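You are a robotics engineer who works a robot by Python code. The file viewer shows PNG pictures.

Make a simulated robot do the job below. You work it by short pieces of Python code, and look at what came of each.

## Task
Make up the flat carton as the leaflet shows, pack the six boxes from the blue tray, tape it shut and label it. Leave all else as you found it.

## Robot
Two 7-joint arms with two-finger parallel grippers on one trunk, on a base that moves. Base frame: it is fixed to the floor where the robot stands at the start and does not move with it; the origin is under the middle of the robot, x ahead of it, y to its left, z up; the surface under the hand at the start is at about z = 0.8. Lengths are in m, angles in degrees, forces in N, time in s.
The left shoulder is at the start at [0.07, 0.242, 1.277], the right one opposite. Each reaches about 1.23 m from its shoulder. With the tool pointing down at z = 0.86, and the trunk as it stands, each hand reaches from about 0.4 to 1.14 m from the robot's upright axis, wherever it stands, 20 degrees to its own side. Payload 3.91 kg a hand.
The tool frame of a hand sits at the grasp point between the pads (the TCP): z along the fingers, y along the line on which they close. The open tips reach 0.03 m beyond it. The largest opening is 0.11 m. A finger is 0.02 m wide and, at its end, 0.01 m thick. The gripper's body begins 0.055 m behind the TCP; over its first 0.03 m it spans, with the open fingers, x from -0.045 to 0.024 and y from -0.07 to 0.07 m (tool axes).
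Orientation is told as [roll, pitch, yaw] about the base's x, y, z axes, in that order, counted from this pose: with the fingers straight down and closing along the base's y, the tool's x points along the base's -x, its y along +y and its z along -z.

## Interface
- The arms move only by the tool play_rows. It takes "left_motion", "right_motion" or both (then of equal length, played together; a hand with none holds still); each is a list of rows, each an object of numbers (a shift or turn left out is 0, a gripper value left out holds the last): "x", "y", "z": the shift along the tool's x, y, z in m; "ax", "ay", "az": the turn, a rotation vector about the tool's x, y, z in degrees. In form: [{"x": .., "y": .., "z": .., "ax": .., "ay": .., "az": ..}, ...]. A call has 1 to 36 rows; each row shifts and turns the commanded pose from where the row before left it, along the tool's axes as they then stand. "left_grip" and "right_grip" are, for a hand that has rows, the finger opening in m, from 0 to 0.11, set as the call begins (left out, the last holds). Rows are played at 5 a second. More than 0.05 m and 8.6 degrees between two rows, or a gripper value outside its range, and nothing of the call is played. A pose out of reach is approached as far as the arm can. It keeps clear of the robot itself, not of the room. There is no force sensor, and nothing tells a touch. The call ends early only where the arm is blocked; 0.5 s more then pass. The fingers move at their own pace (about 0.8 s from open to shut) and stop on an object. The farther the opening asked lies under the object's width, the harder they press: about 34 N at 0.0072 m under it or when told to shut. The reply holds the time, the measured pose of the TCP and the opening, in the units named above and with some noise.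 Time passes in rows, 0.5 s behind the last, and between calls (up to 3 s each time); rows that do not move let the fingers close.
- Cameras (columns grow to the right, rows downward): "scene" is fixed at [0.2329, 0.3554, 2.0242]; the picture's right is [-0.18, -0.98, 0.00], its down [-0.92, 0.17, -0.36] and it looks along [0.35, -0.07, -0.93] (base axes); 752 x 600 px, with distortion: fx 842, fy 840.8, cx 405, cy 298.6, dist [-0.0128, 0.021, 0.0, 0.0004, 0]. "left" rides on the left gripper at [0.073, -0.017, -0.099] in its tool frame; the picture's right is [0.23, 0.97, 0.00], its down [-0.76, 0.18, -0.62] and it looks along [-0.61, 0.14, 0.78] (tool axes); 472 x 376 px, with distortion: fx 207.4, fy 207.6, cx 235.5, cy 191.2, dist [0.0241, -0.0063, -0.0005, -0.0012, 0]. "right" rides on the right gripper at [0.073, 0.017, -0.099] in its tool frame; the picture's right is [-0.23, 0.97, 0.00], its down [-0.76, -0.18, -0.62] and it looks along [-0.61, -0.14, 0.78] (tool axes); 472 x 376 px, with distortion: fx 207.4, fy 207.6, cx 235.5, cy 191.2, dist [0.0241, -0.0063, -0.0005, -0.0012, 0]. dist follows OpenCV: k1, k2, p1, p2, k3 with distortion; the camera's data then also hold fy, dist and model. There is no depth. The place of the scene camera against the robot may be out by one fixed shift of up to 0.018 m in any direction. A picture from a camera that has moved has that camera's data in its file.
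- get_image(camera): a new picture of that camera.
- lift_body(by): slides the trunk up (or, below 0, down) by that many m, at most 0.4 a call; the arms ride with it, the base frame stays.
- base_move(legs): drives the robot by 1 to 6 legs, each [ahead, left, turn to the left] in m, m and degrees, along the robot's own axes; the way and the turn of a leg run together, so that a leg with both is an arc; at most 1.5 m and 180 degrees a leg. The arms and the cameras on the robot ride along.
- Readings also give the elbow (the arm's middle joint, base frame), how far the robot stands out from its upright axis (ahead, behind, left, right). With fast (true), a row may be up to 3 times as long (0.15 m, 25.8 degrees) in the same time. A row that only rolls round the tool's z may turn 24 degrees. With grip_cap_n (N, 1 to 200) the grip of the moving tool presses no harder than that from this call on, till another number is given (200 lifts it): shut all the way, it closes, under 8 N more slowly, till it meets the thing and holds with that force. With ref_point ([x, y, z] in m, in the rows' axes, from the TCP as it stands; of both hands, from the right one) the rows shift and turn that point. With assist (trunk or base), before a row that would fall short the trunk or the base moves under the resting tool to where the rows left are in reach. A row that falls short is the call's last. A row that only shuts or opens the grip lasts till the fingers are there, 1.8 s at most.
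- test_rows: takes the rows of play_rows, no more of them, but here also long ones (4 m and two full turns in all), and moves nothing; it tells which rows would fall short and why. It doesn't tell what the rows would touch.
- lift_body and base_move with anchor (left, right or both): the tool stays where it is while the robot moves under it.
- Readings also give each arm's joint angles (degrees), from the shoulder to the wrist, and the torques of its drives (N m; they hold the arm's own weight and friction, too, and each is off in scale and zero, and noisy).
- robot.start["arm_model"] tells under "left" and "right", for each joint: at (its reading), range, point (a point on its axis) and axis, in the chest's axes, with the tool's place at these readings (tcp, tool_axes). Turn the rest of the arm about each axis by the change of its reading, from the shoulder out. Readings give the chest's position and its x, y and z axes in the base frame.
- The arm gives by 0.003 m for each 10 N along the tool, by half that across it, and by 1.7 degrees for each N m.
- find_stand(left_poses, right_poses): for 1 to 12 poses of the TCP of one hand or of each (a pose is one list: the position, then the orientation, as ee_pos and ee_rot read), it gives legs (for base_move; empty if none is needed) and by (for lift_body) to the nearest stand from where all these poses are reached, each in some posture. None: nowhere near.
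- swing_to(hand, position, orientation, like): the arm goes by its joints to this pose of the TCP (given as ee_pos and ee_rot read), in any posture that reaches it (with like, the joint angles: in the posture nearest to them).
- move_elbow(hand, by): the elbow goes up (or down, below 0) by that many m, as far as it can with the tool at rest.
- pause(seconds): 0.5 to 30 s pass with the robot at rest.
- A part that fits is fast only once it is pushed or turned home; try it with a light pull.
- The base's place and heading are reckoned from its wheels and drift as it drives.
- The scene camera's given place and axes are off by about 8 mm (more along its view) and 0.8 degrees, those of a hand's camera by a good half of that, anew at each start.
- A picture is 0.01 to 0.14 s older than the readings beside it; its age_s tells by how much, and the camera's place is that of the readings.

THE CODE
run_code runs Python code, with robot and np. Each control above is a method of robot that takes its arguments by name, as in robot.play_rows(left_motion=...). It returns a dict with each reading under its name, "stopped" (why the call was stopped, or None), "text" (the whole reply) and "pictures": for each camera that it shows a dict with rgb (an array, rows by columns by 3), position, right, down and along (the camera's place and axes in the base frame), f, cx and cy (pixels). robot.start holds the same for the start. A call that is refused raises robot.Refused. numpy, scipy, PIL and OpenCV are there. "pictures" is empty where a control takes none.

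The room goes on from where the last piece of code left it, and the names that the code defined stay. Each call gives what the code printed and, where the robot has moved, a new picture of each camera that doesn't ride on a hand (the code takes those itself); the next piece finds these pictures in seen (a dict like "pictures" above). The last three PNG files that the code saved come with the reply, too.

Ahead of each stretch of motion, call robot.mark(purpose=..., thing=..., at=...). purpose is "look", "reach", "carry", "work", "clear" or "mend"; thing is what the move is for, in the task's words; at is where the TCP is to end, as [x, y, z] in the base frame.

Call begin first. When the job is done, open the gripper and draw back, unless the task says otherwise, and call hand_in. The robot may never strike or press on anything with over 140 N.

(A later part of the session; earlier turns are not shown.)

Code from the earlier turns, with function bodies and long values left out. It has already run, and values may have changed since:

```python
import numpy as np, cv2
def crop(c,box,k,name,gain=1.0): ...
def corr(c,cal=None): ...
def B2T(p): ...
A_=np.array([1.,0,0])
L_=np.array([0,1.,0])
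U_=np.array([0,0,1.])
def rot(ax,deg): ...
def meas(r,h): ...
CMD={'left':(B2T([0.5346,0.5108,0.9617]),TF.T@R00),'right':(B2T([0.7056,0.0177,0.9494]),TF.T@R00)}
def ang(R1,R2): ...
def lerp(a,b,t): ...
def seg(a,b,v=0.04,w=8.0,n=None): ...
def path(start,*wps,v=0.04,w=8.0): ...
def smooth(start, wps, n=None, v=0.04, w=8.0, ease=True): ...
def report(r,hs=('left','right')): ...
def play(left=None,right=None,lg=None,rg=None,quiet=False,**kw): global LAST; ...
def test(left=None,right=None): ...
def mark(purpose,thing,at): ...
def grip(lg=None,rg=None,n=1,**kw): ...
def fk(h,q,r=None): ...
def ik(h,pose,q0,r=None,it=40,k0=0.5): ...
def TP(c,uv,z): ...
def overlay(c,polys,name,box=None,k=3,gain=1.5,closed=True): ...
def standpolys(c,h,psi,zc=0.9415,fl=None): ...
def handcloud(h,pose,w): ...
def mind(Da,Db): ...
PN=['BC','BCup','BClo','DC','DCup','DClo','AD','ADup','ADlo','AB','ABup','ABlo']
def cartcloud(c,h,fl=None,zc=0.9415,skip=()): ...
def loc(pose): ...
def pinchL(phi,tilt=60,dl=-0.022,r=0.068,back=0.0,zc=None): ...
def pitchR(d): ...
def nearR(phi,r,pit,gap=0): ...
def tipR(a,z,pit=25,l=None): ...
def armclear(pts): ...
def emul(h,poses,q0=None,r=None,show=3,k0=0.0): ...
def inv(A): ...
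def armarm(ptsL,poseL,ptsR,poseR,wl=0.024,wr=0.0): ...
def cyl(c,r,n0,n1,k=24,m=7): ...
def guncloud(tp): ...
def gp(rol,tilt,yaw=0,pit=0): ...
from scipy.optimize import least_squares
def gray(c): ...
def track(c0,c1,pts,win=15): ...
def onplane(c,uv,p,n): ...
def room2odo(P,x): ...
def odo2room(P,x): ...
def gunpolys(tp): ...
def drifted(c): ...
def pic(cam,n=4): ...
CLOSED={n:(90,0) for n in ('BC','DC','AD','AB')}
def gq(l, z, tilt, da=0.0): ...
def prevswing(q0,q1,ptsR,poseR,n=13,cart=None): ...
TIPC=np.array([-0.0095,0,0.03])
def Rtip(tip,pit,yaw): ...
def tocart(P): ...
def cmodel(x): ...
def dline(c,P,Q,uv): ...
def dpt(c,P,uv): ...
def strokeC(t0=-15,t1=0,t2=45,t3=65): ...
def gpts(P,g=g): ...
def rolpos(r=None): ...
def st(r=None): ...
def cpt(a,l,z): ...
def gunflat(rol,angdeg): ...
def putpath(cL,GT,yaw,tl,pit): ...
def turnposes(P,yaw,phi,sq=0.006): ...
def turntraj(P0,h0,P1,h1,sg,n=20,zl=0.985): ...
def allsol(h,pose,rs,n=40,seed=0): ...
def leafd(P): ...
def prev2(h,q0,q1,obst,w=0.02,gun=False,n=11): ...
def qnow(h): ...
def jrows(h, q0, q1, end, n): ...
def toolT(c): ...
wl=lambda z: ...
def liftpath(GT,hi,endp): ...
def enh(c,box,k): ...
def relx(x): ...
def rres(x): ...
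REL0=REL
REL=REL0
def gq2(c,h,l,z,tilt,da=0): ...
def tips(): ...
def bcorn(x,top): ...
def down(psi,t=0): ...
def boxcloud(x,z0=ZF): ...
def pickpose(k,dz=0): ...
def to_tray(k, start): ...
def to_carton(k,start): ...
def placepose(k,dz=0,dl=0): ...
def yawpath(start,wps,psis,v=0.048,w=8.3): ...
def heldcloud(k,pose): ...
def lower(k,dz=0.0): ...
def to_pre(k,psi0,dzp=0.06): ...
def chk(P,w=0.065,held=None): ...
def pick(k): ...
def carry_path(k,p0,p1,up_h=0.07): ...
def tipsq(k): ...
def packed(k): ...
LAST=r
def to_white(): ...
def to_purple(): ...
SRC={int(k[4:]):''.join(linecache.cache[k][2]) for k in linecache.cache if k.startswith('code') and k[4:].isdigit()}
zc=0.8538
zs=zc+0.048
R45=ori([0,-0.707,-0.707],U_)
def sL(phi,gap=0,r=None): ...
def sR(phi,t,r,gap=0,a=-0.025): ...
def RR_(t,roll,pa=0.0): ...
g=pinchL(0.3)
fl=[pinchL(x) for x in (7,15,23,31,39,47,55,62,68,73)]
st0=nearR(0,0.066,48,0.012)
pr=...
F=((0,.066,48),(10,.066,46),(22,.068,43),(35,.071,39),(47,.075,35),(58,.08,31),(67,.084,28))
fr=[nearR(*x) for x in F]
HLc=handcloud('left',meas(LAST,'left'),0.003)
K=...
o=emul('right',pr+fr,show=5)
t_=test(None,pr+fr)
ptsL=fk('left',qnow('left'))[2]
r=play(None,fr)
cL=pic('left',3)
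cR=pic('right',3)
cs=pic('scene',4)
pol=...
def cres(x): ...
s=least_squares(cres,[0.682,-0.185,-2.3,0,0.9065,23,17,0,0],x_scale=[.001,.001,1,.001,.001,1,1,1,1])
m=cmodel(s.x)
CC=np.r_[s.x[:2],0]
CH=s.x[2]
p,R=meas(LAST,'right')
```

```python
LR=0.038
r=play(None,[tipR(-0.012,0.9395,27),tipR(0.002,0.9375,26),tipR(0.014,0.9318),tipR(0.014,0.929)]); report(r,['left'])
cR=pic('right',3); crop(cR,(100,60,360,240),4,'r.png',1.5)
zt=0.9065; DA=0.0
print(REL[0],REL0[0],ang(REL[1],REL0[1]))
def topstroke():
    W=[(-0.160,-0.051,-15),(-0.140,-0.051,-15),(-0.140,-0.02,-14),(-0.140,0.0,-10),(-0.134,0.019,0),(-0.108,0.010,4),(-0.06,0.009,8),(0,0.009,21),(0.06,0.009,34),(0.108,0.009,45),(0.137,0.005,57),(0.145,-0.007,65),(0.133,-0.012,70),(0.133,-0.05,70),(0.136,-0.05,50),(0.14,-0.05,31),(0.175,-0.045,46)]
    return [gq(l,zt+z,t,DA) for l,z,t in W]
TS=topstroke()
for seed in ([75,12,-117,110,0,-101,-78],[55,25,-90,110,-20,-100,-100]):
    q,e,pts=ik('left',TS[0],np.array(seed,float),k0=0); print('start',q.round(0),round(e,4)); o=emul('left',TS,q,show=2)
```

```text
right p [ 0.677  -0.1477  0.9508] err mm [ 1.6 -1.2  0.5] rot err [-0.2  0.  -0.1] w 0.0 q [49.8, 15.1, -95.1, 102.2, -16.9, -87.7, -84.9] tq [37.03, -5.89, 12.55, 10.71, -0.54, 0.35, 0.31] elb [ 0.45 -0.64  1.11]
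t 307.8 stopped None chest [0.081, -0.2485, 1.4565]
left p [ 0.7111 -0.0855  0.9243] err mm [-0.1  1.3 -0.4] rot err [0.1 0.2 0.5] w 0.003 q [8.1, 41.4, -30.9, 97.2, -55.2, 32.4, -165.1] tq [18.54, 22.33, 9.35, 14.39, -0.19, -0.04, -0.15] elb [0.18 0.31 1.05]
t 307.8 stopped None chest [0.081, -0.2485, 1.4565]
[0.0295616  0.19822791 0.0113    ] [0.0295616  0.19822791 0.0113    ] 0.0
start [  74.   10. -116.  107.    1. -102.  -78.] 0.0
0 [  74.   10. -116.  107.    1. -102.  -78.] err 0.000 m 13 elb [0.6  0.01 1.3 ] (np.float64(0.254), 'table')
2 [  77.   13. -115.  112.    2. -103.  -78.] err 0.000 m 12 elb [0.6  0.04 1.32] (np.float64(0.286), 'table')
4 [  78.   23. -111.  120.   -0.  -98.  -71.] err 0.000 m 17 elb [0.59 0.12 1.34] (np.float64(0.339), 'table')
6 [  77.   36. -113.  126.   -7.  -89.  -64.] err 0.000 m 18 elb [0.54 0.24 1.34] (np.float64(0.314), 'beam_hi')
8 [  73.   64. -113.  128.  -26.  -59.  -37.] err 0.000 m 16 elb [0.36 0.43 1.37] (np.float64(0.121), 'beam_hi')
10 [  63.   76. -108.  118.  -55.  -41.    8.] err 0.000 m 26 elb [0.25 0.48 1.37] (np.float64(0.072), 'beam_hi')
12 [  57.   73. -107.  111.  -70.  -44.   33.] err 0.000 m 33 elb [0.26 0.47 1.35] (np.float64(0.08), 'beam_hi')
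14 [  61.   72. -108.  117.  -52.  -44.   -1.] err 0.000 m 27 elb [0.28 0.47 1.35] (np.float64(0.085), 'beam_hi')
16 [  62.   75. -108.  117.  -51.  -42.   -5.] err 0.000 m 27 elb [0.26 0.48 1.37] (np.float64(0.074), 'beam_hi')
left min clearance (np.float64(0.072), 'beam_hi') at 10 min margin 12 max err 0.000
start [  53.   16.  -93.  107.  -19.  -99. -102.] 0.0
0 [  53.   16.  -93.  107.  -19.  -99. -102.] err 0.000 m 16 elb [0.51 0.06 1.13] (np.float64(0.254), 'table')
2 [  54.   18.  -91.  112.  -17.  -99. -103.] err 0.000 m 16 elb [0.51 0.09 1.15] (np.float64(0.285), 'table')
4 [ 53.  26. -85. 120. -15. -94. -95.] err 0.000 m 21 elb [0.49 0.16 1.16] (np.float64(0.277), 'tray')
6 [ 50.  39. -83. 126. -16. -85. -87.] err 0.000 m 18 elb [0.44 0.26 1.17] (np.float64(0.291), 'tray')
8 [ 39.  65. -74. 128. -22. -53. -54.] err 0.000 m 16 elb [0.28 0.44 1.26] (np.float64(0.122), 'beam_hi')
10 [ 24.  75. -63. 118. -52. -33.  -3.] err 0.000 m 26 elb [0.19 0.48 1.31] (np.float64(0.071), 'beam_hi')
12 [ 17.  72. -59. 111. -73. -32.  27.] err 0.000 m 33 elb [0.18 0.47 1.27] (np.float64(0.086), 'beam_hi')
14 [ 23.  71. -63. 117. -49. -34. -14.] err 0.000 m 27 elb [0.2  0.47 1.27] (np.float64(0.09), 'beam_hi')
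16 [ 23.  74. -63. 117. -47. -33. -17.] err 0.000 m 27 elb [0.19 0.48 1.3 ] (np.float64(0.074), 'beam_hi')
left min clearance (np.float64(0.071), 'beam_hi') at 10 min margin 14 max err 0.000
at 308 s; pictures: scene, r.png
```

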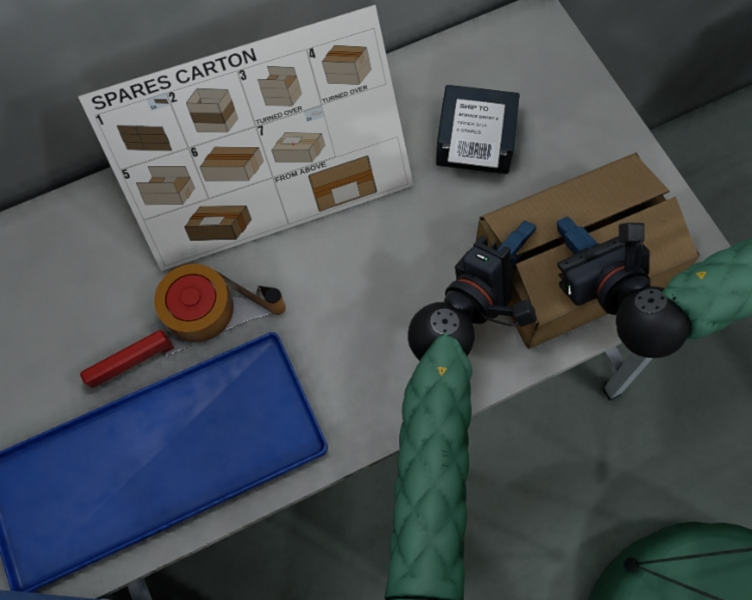

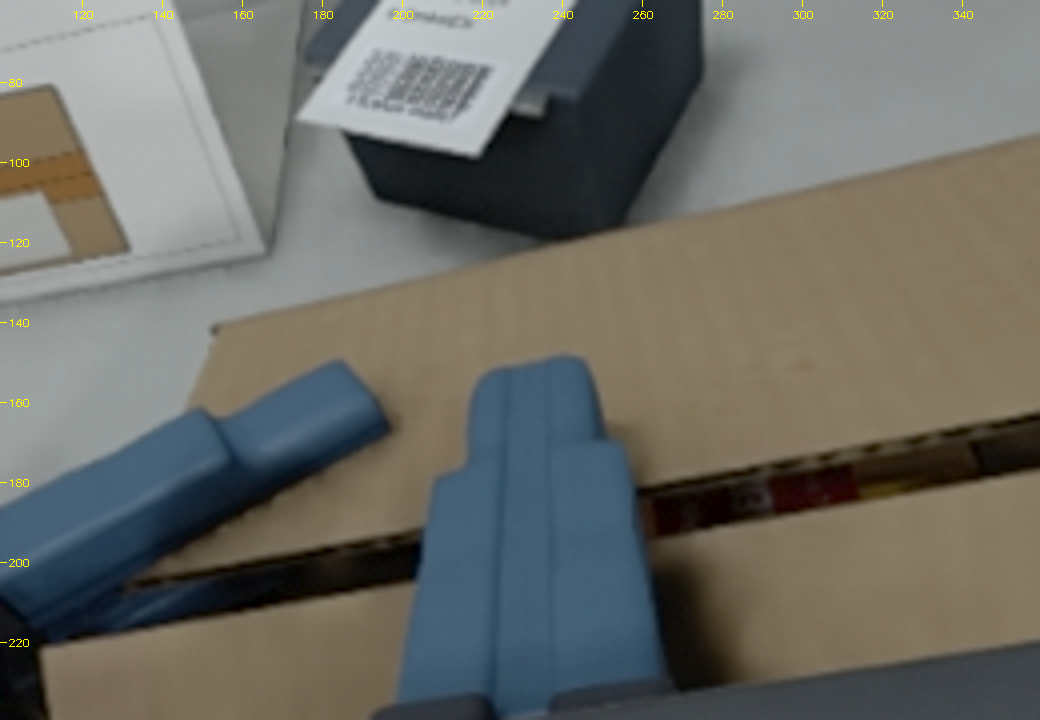

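```python
p,R=CMD['left']; uL=rot(U_,CH)@L_; aL=rot(U_,CH)@A_
out=(p+uL*0.085-aL*0.012+U_*0.012,R)
pl0=[(p,R),(p,R),(p+uL*0.015+U_*0.001,R),(p+uL*0.04-aL*0.004+U_*0.004,R),(p+uL*0.065-aL*0.008+U_*0.008,R),out]
mark('clear','carton: far long top flap',out[0])
r=play(pl0,None,0.011)
mark('work','carton: hold the top flaps flat',tipR(0.007,zt-0.003)[0])
r=play(None,[tipR(0.012,0.921,24),tipR(0.009,0.912,23),tipR(0.007,0.906,22.5),tipR(0.007,0.9025,22.5)])
cL=pic('left',3); cR=pic('right',6); cs=pic('scene',8)
crop(cR,(0,0,472,376),3,'r.png',1.3); crop(cs,(460,130,720,360),5,'s.png',1.4); crop(cL,(0,0,472,376),2,'l.png',1.4)
```

```text
left p [7.013e-01 6.000e-04 9.352e-01] err mm [-0.7  2.1 -1.5] rot err [-0.1 -0.1  0. ] w 0.0111 q [1.6, 41.9, -18.7, 96.3, -55.5, 42.6, -165.6] tq [18.8, 24.8, 10.79, 13.31, 0.31, -0.61, -0.2] elb [0.15 0.32 1.05]
t 309.9 stopped None chest [0.0791, -0.2493, 1.4562]
right p [ 0.6699 -0.1465  0.9273] err mm [ 2.4 -0.3  4.5] rot err [-0.1 -0.6 -0.1] w 0.0 q [48.4, 14.7, -96.9, 99.9, -21.9, -87.0, -82.2] tq [27.99, -5.14, 5.85, 10.43, 0.66, -0.07, 0.42] elb [ 0.44 -0.63  1.1 ]
t 311.1 stopped None chest [0.0785, -0.2471, 1.4554]
at 311 s; pictures: scene, r.png, s.png, l.png
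```

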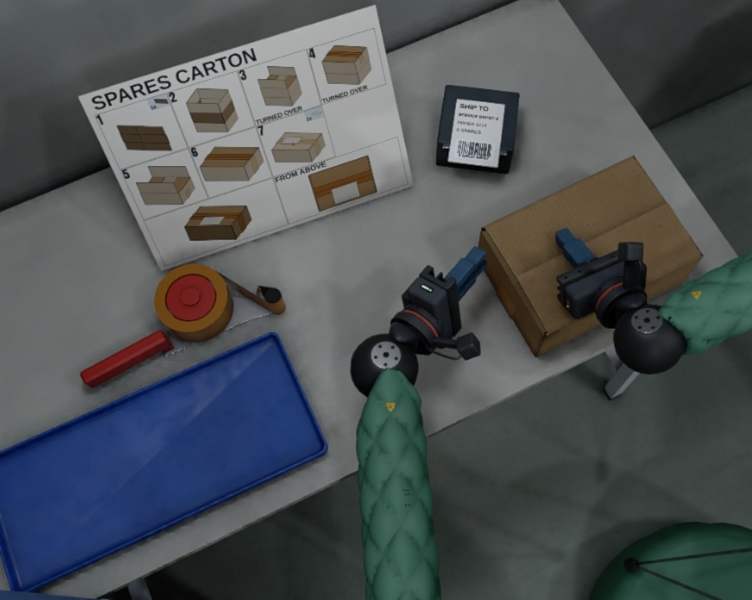

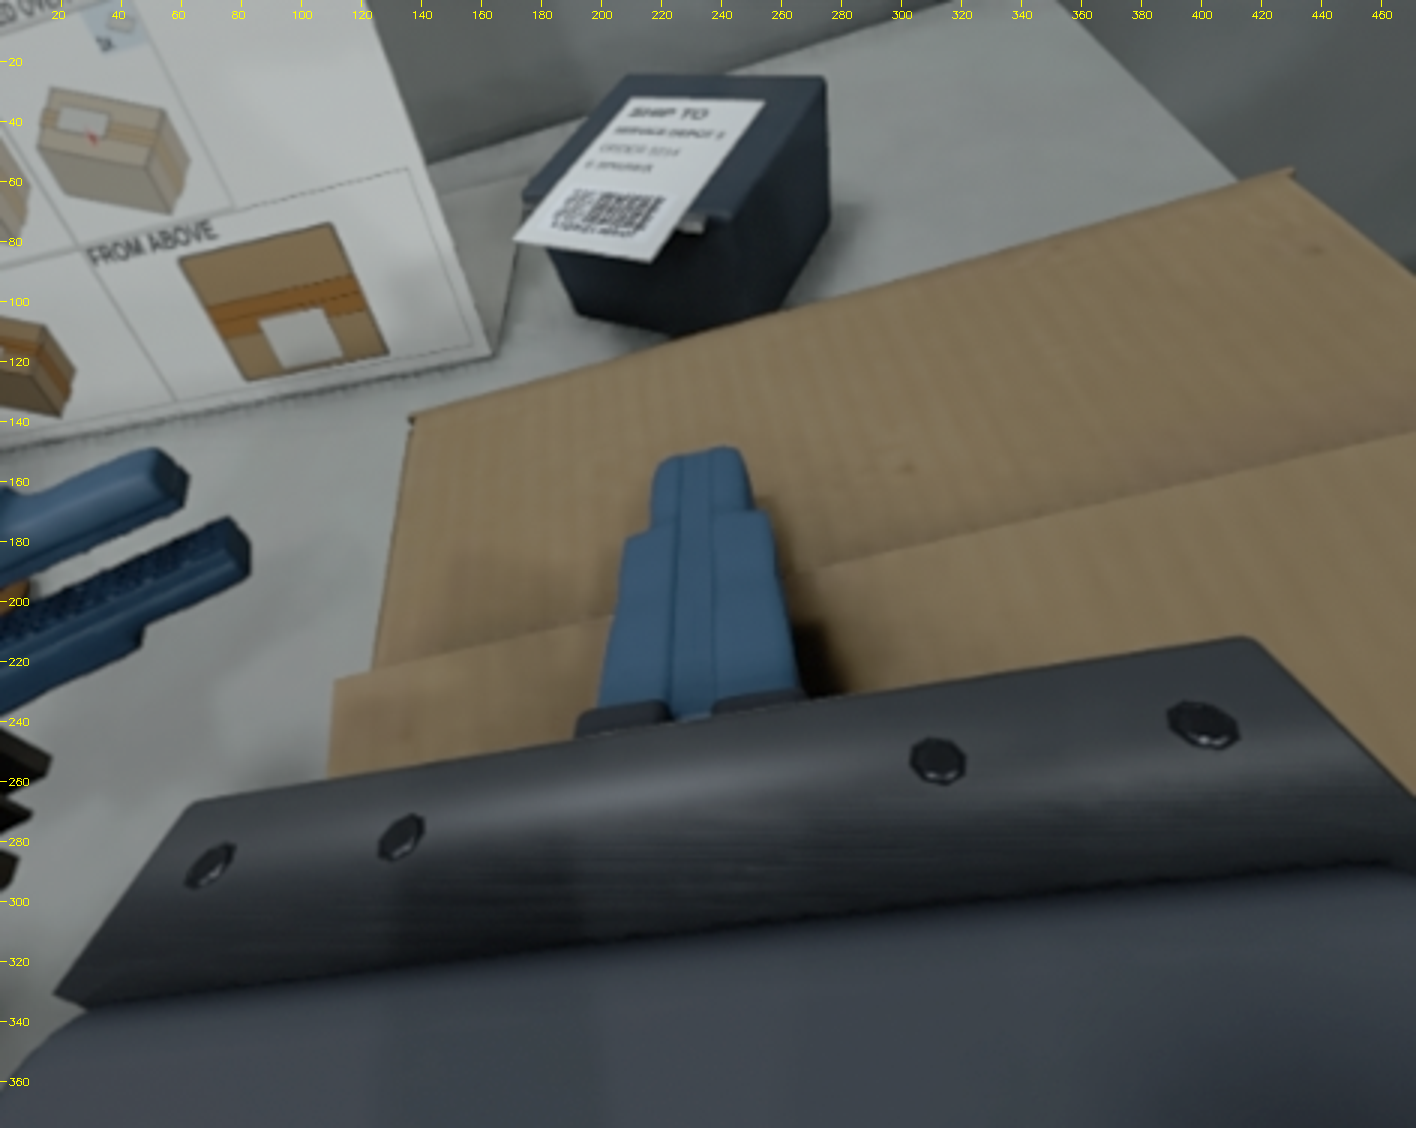

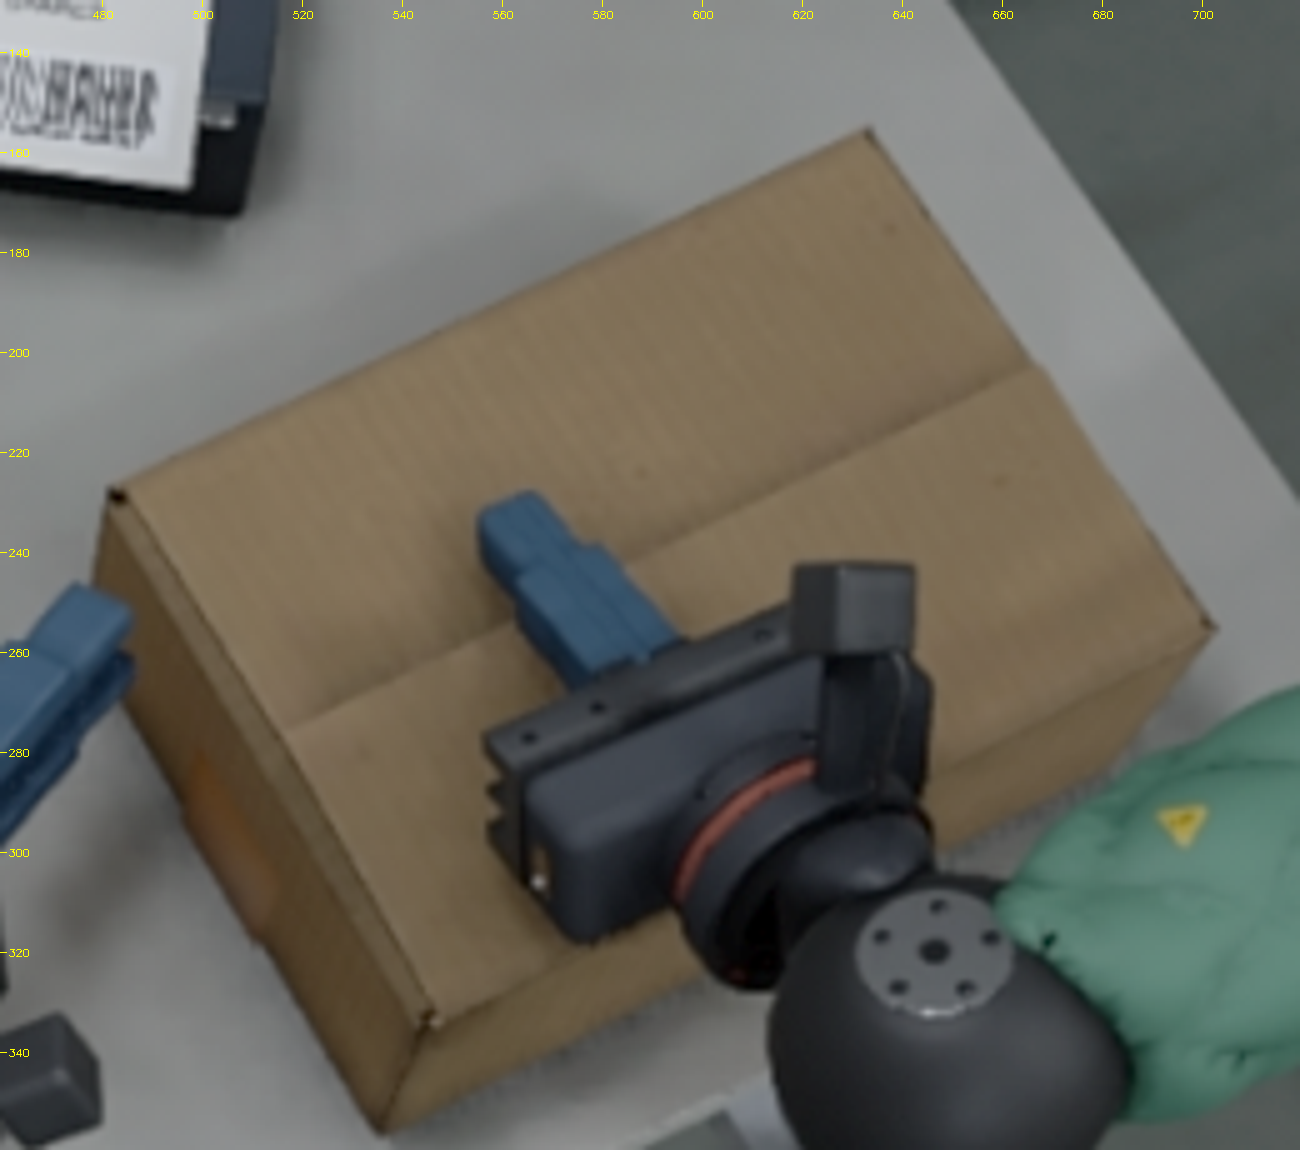

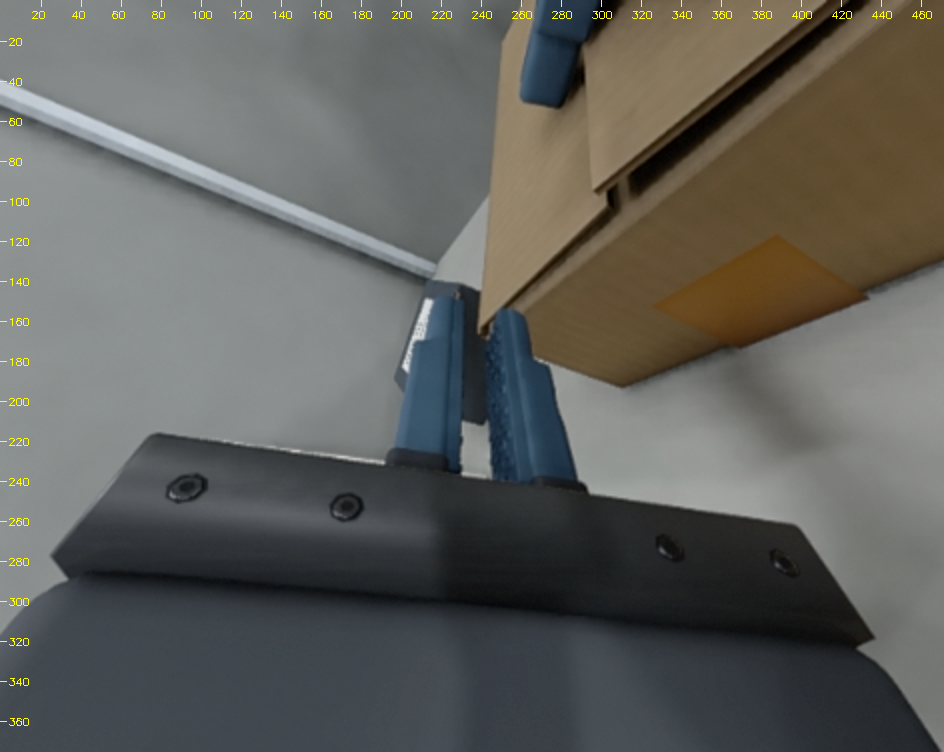

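```python
crop(cL,(230,40,360,200),7,'l.png',1.5)
def cres(x):
    m=cmodel(x); r=[]
    r+=list(dpt(cs,m['fw'][1],(632.5,155.2)))+list(dpt(cs,m['fw'][0],(481.0,227.2)))+list(dpt(cs,m['nw'][1],(702.8,255)))+list(dpt(cs,m['nw'][0],(545.5,335)))
    r+=list(dpt(cs,m['nwl'][0],(536.3,356.5)))
    r+=list(dpt(cs,m['nf'][2],(667.5,202.5)))+list(dpt(cs,m['nf'][3],(517.3,276.3)))
    w=0.5
    r+=list(w*dpt(cR,m['fw'][1],(429,55.5)))+list(w*dpt(cR,m['fw'][0],(135.5,138)))+list(w*dpt(cR,m['nf'][3],(111,226)))
    r+=[w*dline(cR,m['nf'][2],m['nf'][3],(460,145.5)),w*dline(cR,m['ff'][0],m['ff'][3],(123.5,220))]
    r+=list(w*dpt(cL,m['nf'][3],(296.5,94)))+list(w*dpt(cL,m['ff'][3],(302.5,102)))+list(w*dpt(cL,m['ff'][0],(238.5,166)))
    r+=[(x[4]-0.9065)/0.003,x[7]/0.5,x[8]/0.5,x[3]/0.002]
    return np.array(r)
s=least_squares(cres,[0.675,-0.185,1,0,0.9065,4,0,0,0],x_scale=[.001,.001,1,.001,.001,1,1,1,1]); print(s.x.round(4)); print(cres(s.x).round(1))
m=cmodel(s.x); CC=np.r_[s.x[:2],0]; CH=s.x[2]; print(tocart(m['ff']),tocart(m['nf']))
p,R=meas(LAST,'right'); print('R tip',tocart(p+R@TIPC))
def onwall(c,uv,lw):
    cc=corr(c); o=B2T(cc['position']); P=TP(c,uv,0.5); o_=(o-CC)@rot(U_,CH); P_=(P-CC)@rot(U_,CH); t=(lw-o_[1])/(P_[:,1]-o_[1]); return (o_+(P_-o_)*t[:,None]).round(4)
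print(onwall(cL,np.array([(388,118),(326,151),(433,149),(370,173.)]),0.133))
```

```text
[ 6.7370e-01 -1.8550e-01  1.1870e+00 -1.9000e-03  9.0310e-01  7.8627e+00
  2.4060e+00 -3.1200e-02 -3.1900e-02]
[ 0.7 -1.6  0.6 -1.4  0.6 -0.2  1.2 -0.4 -0.2  0.1  1.2 -1.3 -0.7 -0.3
 -0.8  0.8 -0.6  0.3 -1.   1.3  1.5 -0.6  0.2  0.8 -0.   1.   0.5  0.4
 -1.1 -0.1 -0.1 -0.9]
[[ 0.0915  0.1261  0.9031]
 [ 0.0915 -0.1279  0.9032]
 [ 0.0016 -0.1279  0.9069]
 [ 0.0016  0.1261  0.9068]] [[-0.0915  0.1279  0.903 ]
 [-0.0915 -0.1261  0.9031]
 [-0.0024 -0.126   0.9155]
 [-0.0024  0.128   0.9153]]
R tip [0.0213 0.0377 0.9073]
[[-0.0227  0.133   0.8591]
 [ 0.0209  0.133   0.8629]
 [-0.0228  0.133   0.803 ]
 [ 0.0213  0.133   0.8059]]
at 311 s; pictures: l.png
```

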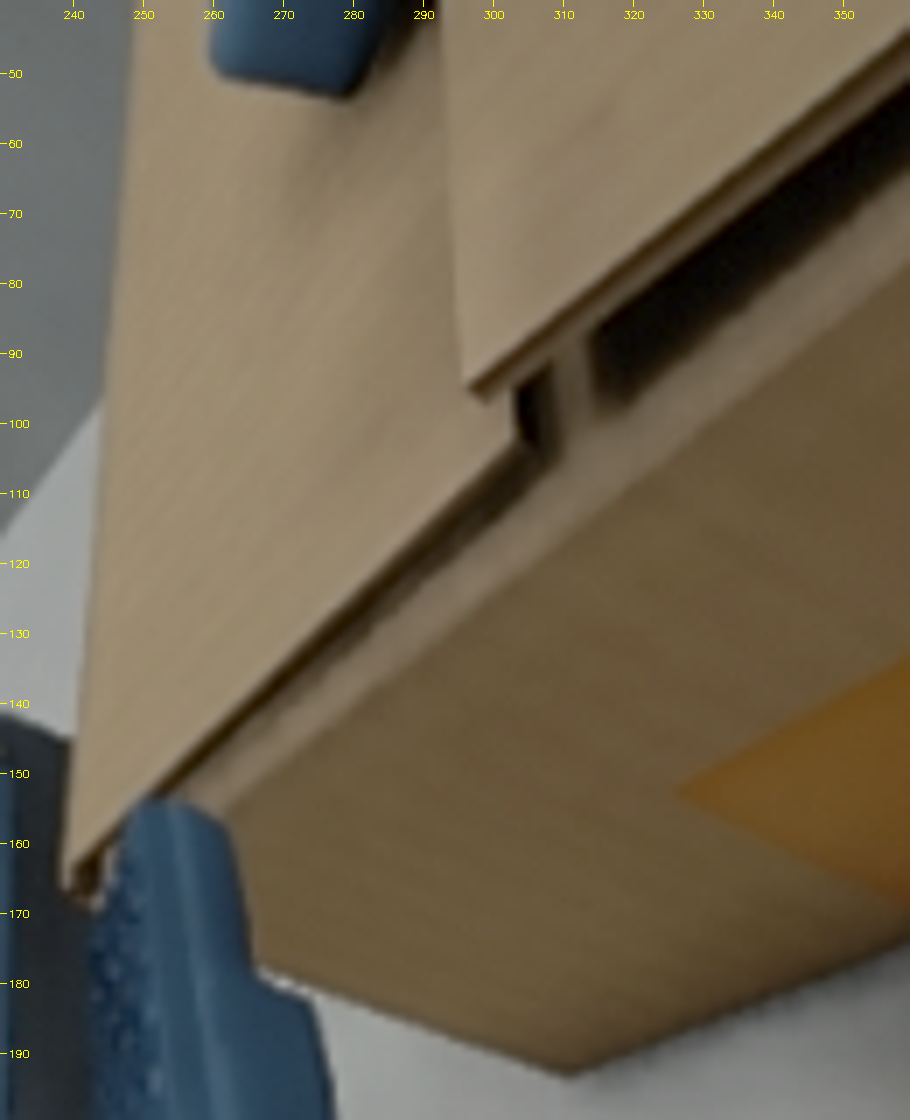

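```python
zt=0.904; zc=zt-0.052
c0=CMD['right']; t0=c0[0]+c0[1]@TIPC; print(tocart(t0)); yaw0=-1.8
t1=cpt(0.005,0.0377,0.8985)
tr=[Rtip(t0+(t1-t0)*np.array([u,u,w]),22.5,yaw0) for u,w in ((0.3,0),(0.65,0.2),(1,0.6),(1,1))]
r=play(None,tr)
p,R=meas(LAST,'right'); print('R tip',tocart(p+R@TIPC))
cL2=pic('left',3); cR2=pic('right',6); cs2=pic('scene',8)
print(track(cs,cs2,[[632,156],[483,228],[701,255],[546,333]],9))
crop(cR2,(0,0,472,376),3,'r.png',1.3); crop(cL2,(230,20,360,180),7,'l.png',1.5)
```

```text
[0.0187 0.0381 0.9025]
right p [ 0.658  -0.1464  0.924 ] err mm [4.1 0.6 5.2] rot err [-0.1 -0.2 -0.2] w 0.0 q [47.7, 14.9, -97.2, 100.8, -22.2, -87.8, -82.3] tq [18.24, -4.87, -1.68, 9.38, 2.67, 0.76, 0.33] elb [ 0.44 -0.63  1.1 ]
t 312.3 stopped None chest [0.0797, -0.2492, 1.4571]
R tip [0.0092 0.0381 0.9038]
[[637.35504 162.19307]
 [488.1552  234.84424]
 [706.8205  261.5729 ]
 [551.6538  340.48364]]
at 312 s; pictures: scene, r.png, l.png
```

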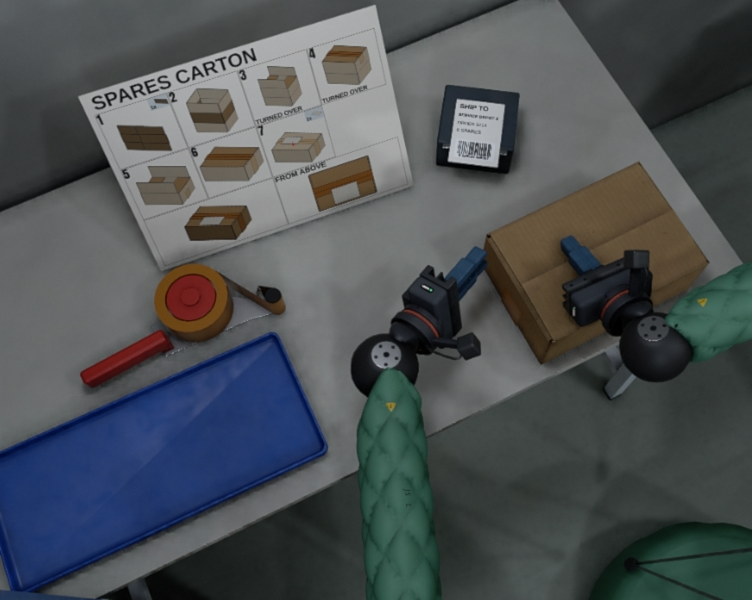

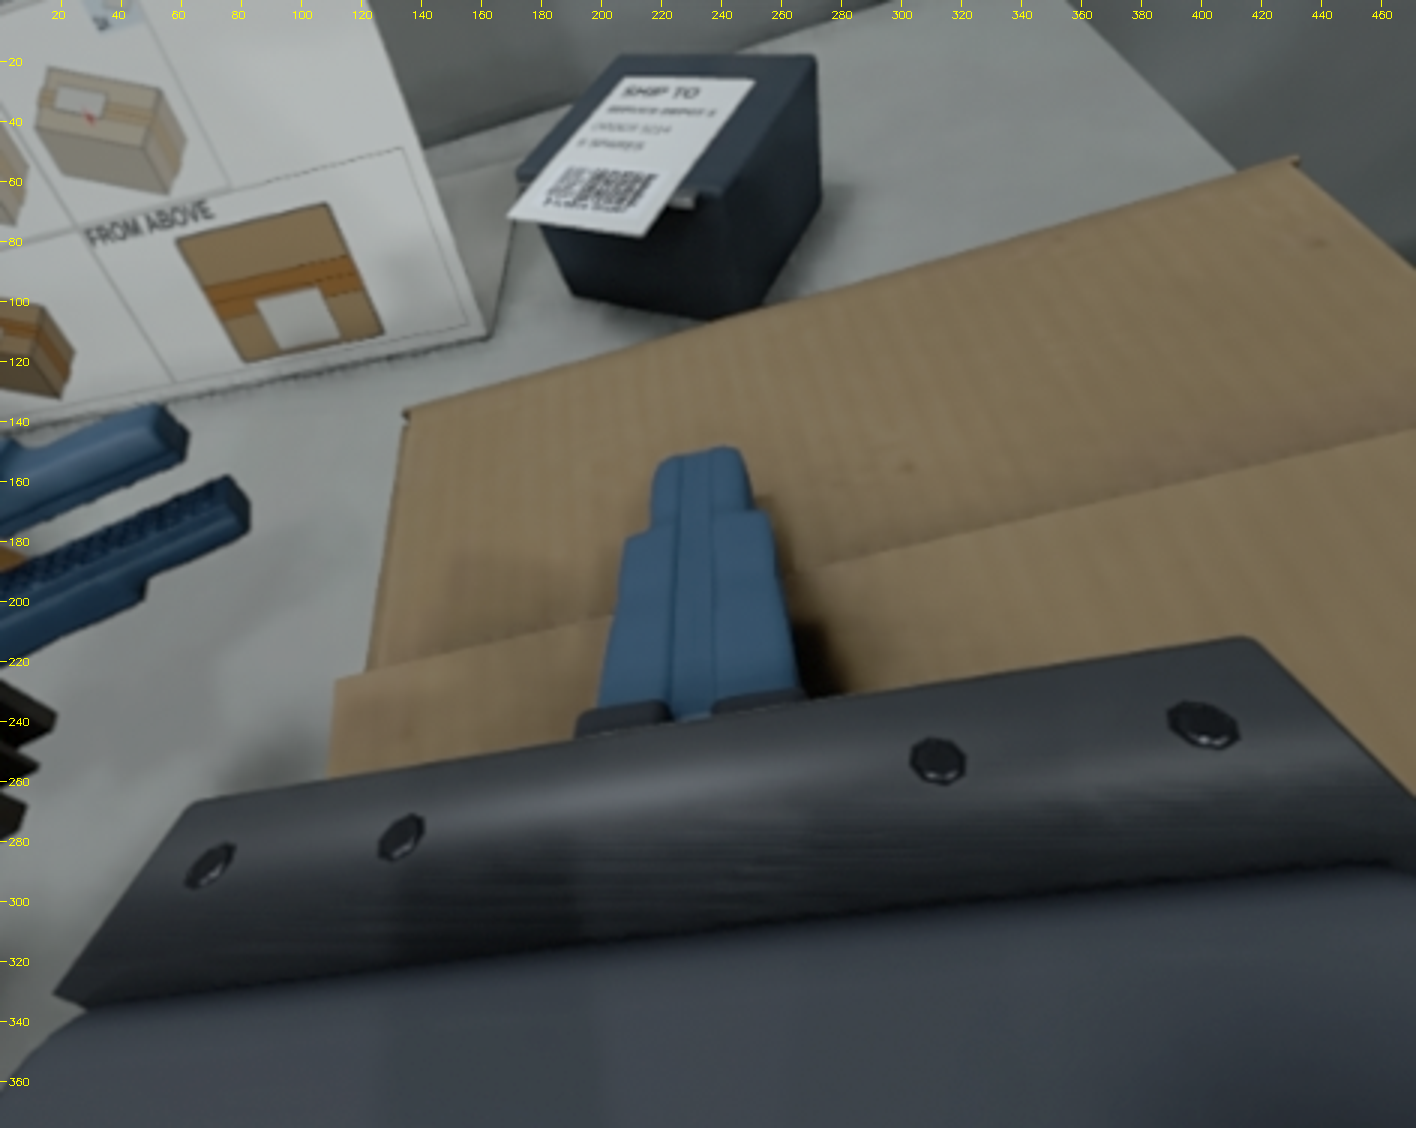

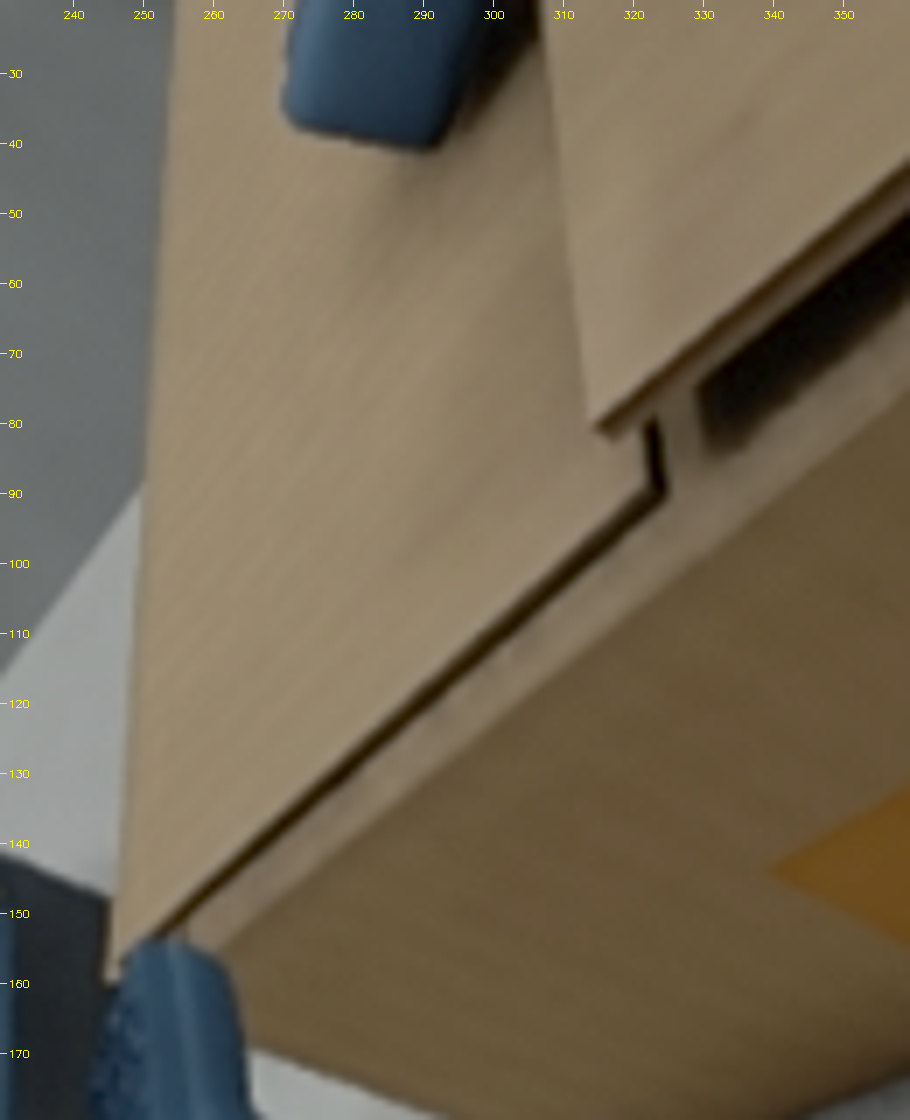

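```python
d=track(cs,cs2,[[632,156],[483,228],[701,255],[546,333]],9)-np.array([[632,156],[483,228],[701,255],[546,333]])
PC=np.array([(632.5,155.2),(481.0,227.2),(702.8,255),(545.5,335)])+d
def fitc(c,PC,x0):
    def cres(x):
        m=cmodel([x[0],x[1],x[2],-0.0019,0.9031,0,0,0,0]); return np.concatenate([dpt(c,P,u) for P,u in zip((m['fw'][1],m['fw'][0],m['nw'][1],m['nw'][0]),PC)])
    s=least_squares(cres,x0,x_scale=[.001,.001,1]); return s.x,cres(s.x)
x1,_=fitc(cs,PC-d,[0.67,-0.185,1]); x2,_=fitc(cs2,PC,[0.67,-0.185,1]); OFFS=np.r_[CC[:2],CH]-x1; print(x1,x2,OFFS)
x=x2+OFFS; CC=np.r_[x[:2],0]; CH=x[2]; print(CC,CH); CREF=(cs2,PC.copy())
TS=topstroke(); TSf=path(TS[0],*TS[1:],v=0.03,w=8)
def clearR(qLs,Ps,poseR,qR):
    ptsR=fk('right',qR)[2]; hr=handcloud('right',poseR,0)
    return np.array([np.r_[armarm(x[2],p,ptsR,poseR),mind(guncloud(p),hr)[0][0]/1000] for p,x in zip(Ps,qLs)]).min(0)
qs,e,_=ik('left',TS[0],np.array([74,10,-116,107,1,-102,-78.]),k0=0); oS=emul('left',TS,qs,show=0)
for lr in (0.038,0.06):
  for yaw in (0,-12,-24):
    hold=Rtip(cpt(0.006,lr,zt),22.5,CH+yaw); back=Rtip(cpt(-0.055,lr-0.01,zt),25,CH+yaw)
    for seed in ([22,9,-65,98,-37,-75,-107],[12,5,-50,98,-45,-65,-120]):
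        qh,e,pts=ik('right',hold,np.array(seed,float),k0=0); qb,_,_=ik('right',back,qh,k0=0)
        print(lr,yaw,qh.round(0),pts[3].round(2),armclear(pts)[0],'start',clearR(oS[:6],TS[:6],hold,qh),'run',clearR(oS[5:],TS[5:],back,qb))
```

```text
[ 0.67296873 -0.18378641  1.2031273 ] [ 0.66030527 -0.18535171  1.2812813 ] [ 0.00070772 -0.00172783 -0.01617232]
[ 0.66101299 -0.18707954  0.        ] 1.2651089789239915
left min clearance (np.float64(0.069), 'beam_hi') at 10 min margin 9 max err 0.000
0.038 0 [  21.   13.  -68.  102.  -38.  -71. -107.] [ 0.26 -0.61  0.96] 0.159 start [0.062 0.062 0.083 0.085 0.09 ] run [0.072 0.072 0.071 0.045 0.024]
0.038 0 [   9.    6.  -54.  102.  -44.  -61. -119.] [ 0.16 -0.54  0.93] 0.159 start [0.099 0.111 0.083 0.085 0.09 ] run [0.072 0.072 0.071 0.045 0.024]
0.038 -12 [  19.    7.  -66.   98.  -44.  -80. -104.] [ 0.25 -0.56  0.95] 0.158 start [0.083 0.083 0.089 0.102 0.11 ] run [0.067 0.067 0.064 0.039 0.025]
0.038 -12 [   8.    0.  -52.   98.  -53.  -69. -114.] [ 0.15 -0.49  0.92] 0.158 start [0.117 0.132 0.089 0.102 0.11 ] run [0.067 0.067 0.064 0.039 0.025]
0.038 -24 [  18.    2.  -64.   93.  -49.  -89. -101.] [ 0.24 -0.51  0.95] 0.154 start [0.101 0.101 0.096 0.118 0.124] run [0.06  0.06  0.06  0.032 0.025]
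0.038 -24 [   7.   -5.  -50.   93.  -61.  -77. -109.] [ 0.15 -0.44  0.93] 0.154 start [0.13  0.148 0.096 0.118 0.124] run [0.06  0.06  0.06  0.032 0.025]
0.06 0 [  21.   10.  -68.  100.  -39.  -71. -107.] [ 0.26 -0.59  0.96] 0.16 start [0.068 0.068 0.09  0.103 0.109] run [0.069 0.069 0.064 0.037 0.022]
0.06 0 [   9.    4.  -54.  100.  -46.  -62. -119.] [ 0.16 -0.52  0.93] 0.16 start [0.108 0.122 0.09  0.103 0.109] run [0.069 0.069 0.064 0.037 0.022]
0.06 -12 [  20.    5.  -67.   96.  -45.  -81. -104.] [ 0.25 -0.54  0.95] 0.158 start [0.089 0.089 0.096 0.121 0.129] run [0.069 0.069 0.059 0.032 0.02 ]
0.06 -12 [   8.   -1.  -53.   96.  -54.  -70. -114.] [ 0.15 -0.47  0.93] 0.158 start [0.126 0.141 0.096 0.121 0.129] run [0.069 0.069 0.059 0.032 0.02 ]
0.06 -24 [  19.    0.  -64.   91.  -50.  -90. -100.] [ 0.24 -0.49  0.95] 0.154 start [0.108 0.108 0.103 0.138 0.145] run [0.049 0.049 0.049 0.031 0.019]
0.06 -24 [   7.   -7.  -51.   91.  -62.  -77. -108.] [ 0.15 -0.42  0.93] 0.154 start [0.139 0.157 0.103 0.138 0.145] run [0.049 0.049 0.049 0.031 0.019]
at 312 s; pictures: none, as the robot has not moved
```

```python
def strad(z,l=0.098,a=0.0): return loc((np.array([a,l,z])-R45@np.array([-0.0095,0,0.03]),R45))
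c0=CMD['left']; h0=strad(zt+0.03,0.104)
pl=smooth(c0,[(c0[0]+np.array([-0.012,-0.002,0.035]),lerp(c0,h0,0.55)[1]),h0,strad(zt+0.011)],v=0.03,w=8.2)+[strad(zt+0.003),strad(zt-0.004)]
K=cartcloud(CC[:2],CH,CLOSED,zc); HRc=handcloud('right',meas(LAST,'right'),0)
print([(mind(handcloud('left',q,0.036),K)[0][:2],mind(handcloud('left',q,0.036),HRc)[0][0]) for q in pl])
o=emul('left',pl,show=4); t_=test(pl); assert 'every row' in t_['text']
mark('mend','carton: hold the top flaps while the right hand re-seats',pl[-1][0])
r=play(pl,None,0.036); report(r,['right'])
cL=pic('left',3); cR=pic('right',4); cs=pic('scene',6)
crop(cR,(0,0,472,376),3,'r.png',1.3); crop(cL,(0,0,472,376),2,'l.png',1.5)
```

```text
[((26, 'fing'), 106), ((30, 'fing'), 100), ((36, 'fing'), 93), ((41, 'fing'), 87), ((46, 'fing'), 82), ((45, 'fing'), 72), ((37, 'fing'), 56), ((31, 'fing'), 41), ((30, 'fing'), 27), ((23, 'fing'), 12), ((12, 'fing'), 14), ((4, 'fing'), 17), ((0, 'fing'), 19)]
0 [   3.   44.  -22.   97.  -57.   40. -159.] err 0.000 m 13 elb [0.16 0.34 1.06] (np.float64(0.111), 'tray')
4 [  18.   59.  -43.  104.  -71.   34. -110.] err 0.000 m 40 elb [0.22 0.42 1.18] (np.float64(0.179), 'beam_hi')
8 [ 31.  58. -56. 106. -84.  47. -67.] err 0.000 m 38 elb [0.28 0.41 1.2 ] (np.float64(0.175), 'beam_hi')
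12 [ 32.  55. -59. 103. -85.  50. -61.] err 0.000 m 41 elb [0.29 0.39 1.18] (np.float64(0.202), 'beam_hi')
left min clearance (np.float64(0.111), 'tray') at 0 min margin 13 max err 0.000
every row is in reach
left p [ 0.658  -0.0745  0.932 ] err mm [-0.6  0.1  4.1] rot err [-0.1 -0.   0.1] w 0.0357 q [30.3, 54.8, -56.2, 104.9, -86.7, 50.6, -59.5] tq [19.28, 23.12, 8.72, 4.56, -1.59, -0.15, -0.14] elb [0.29 0.39 1.18]
t 315.1 stopped None chest [0.0783, -0.2495, 1.4561]
right p [ 0.6516 -0.1465  0.9249] err mm [-2.3  0.5  6.1] rot err [-0.1 -0.8 -0.1] w 0.0 q [47.5, 14.8, -97.5, 100.8, -22.9, -88.1, -82.0] tq [25.04, -3.19, 3.27, 9.43, 1.65, 0.57, 0.31] elb [ 0.44 -0.63  1.09]
t 315.1 stopped None chest [0.0783, -0.2495, 1.4561]
at 315 s; pictures: scene, r.png, l.png
```

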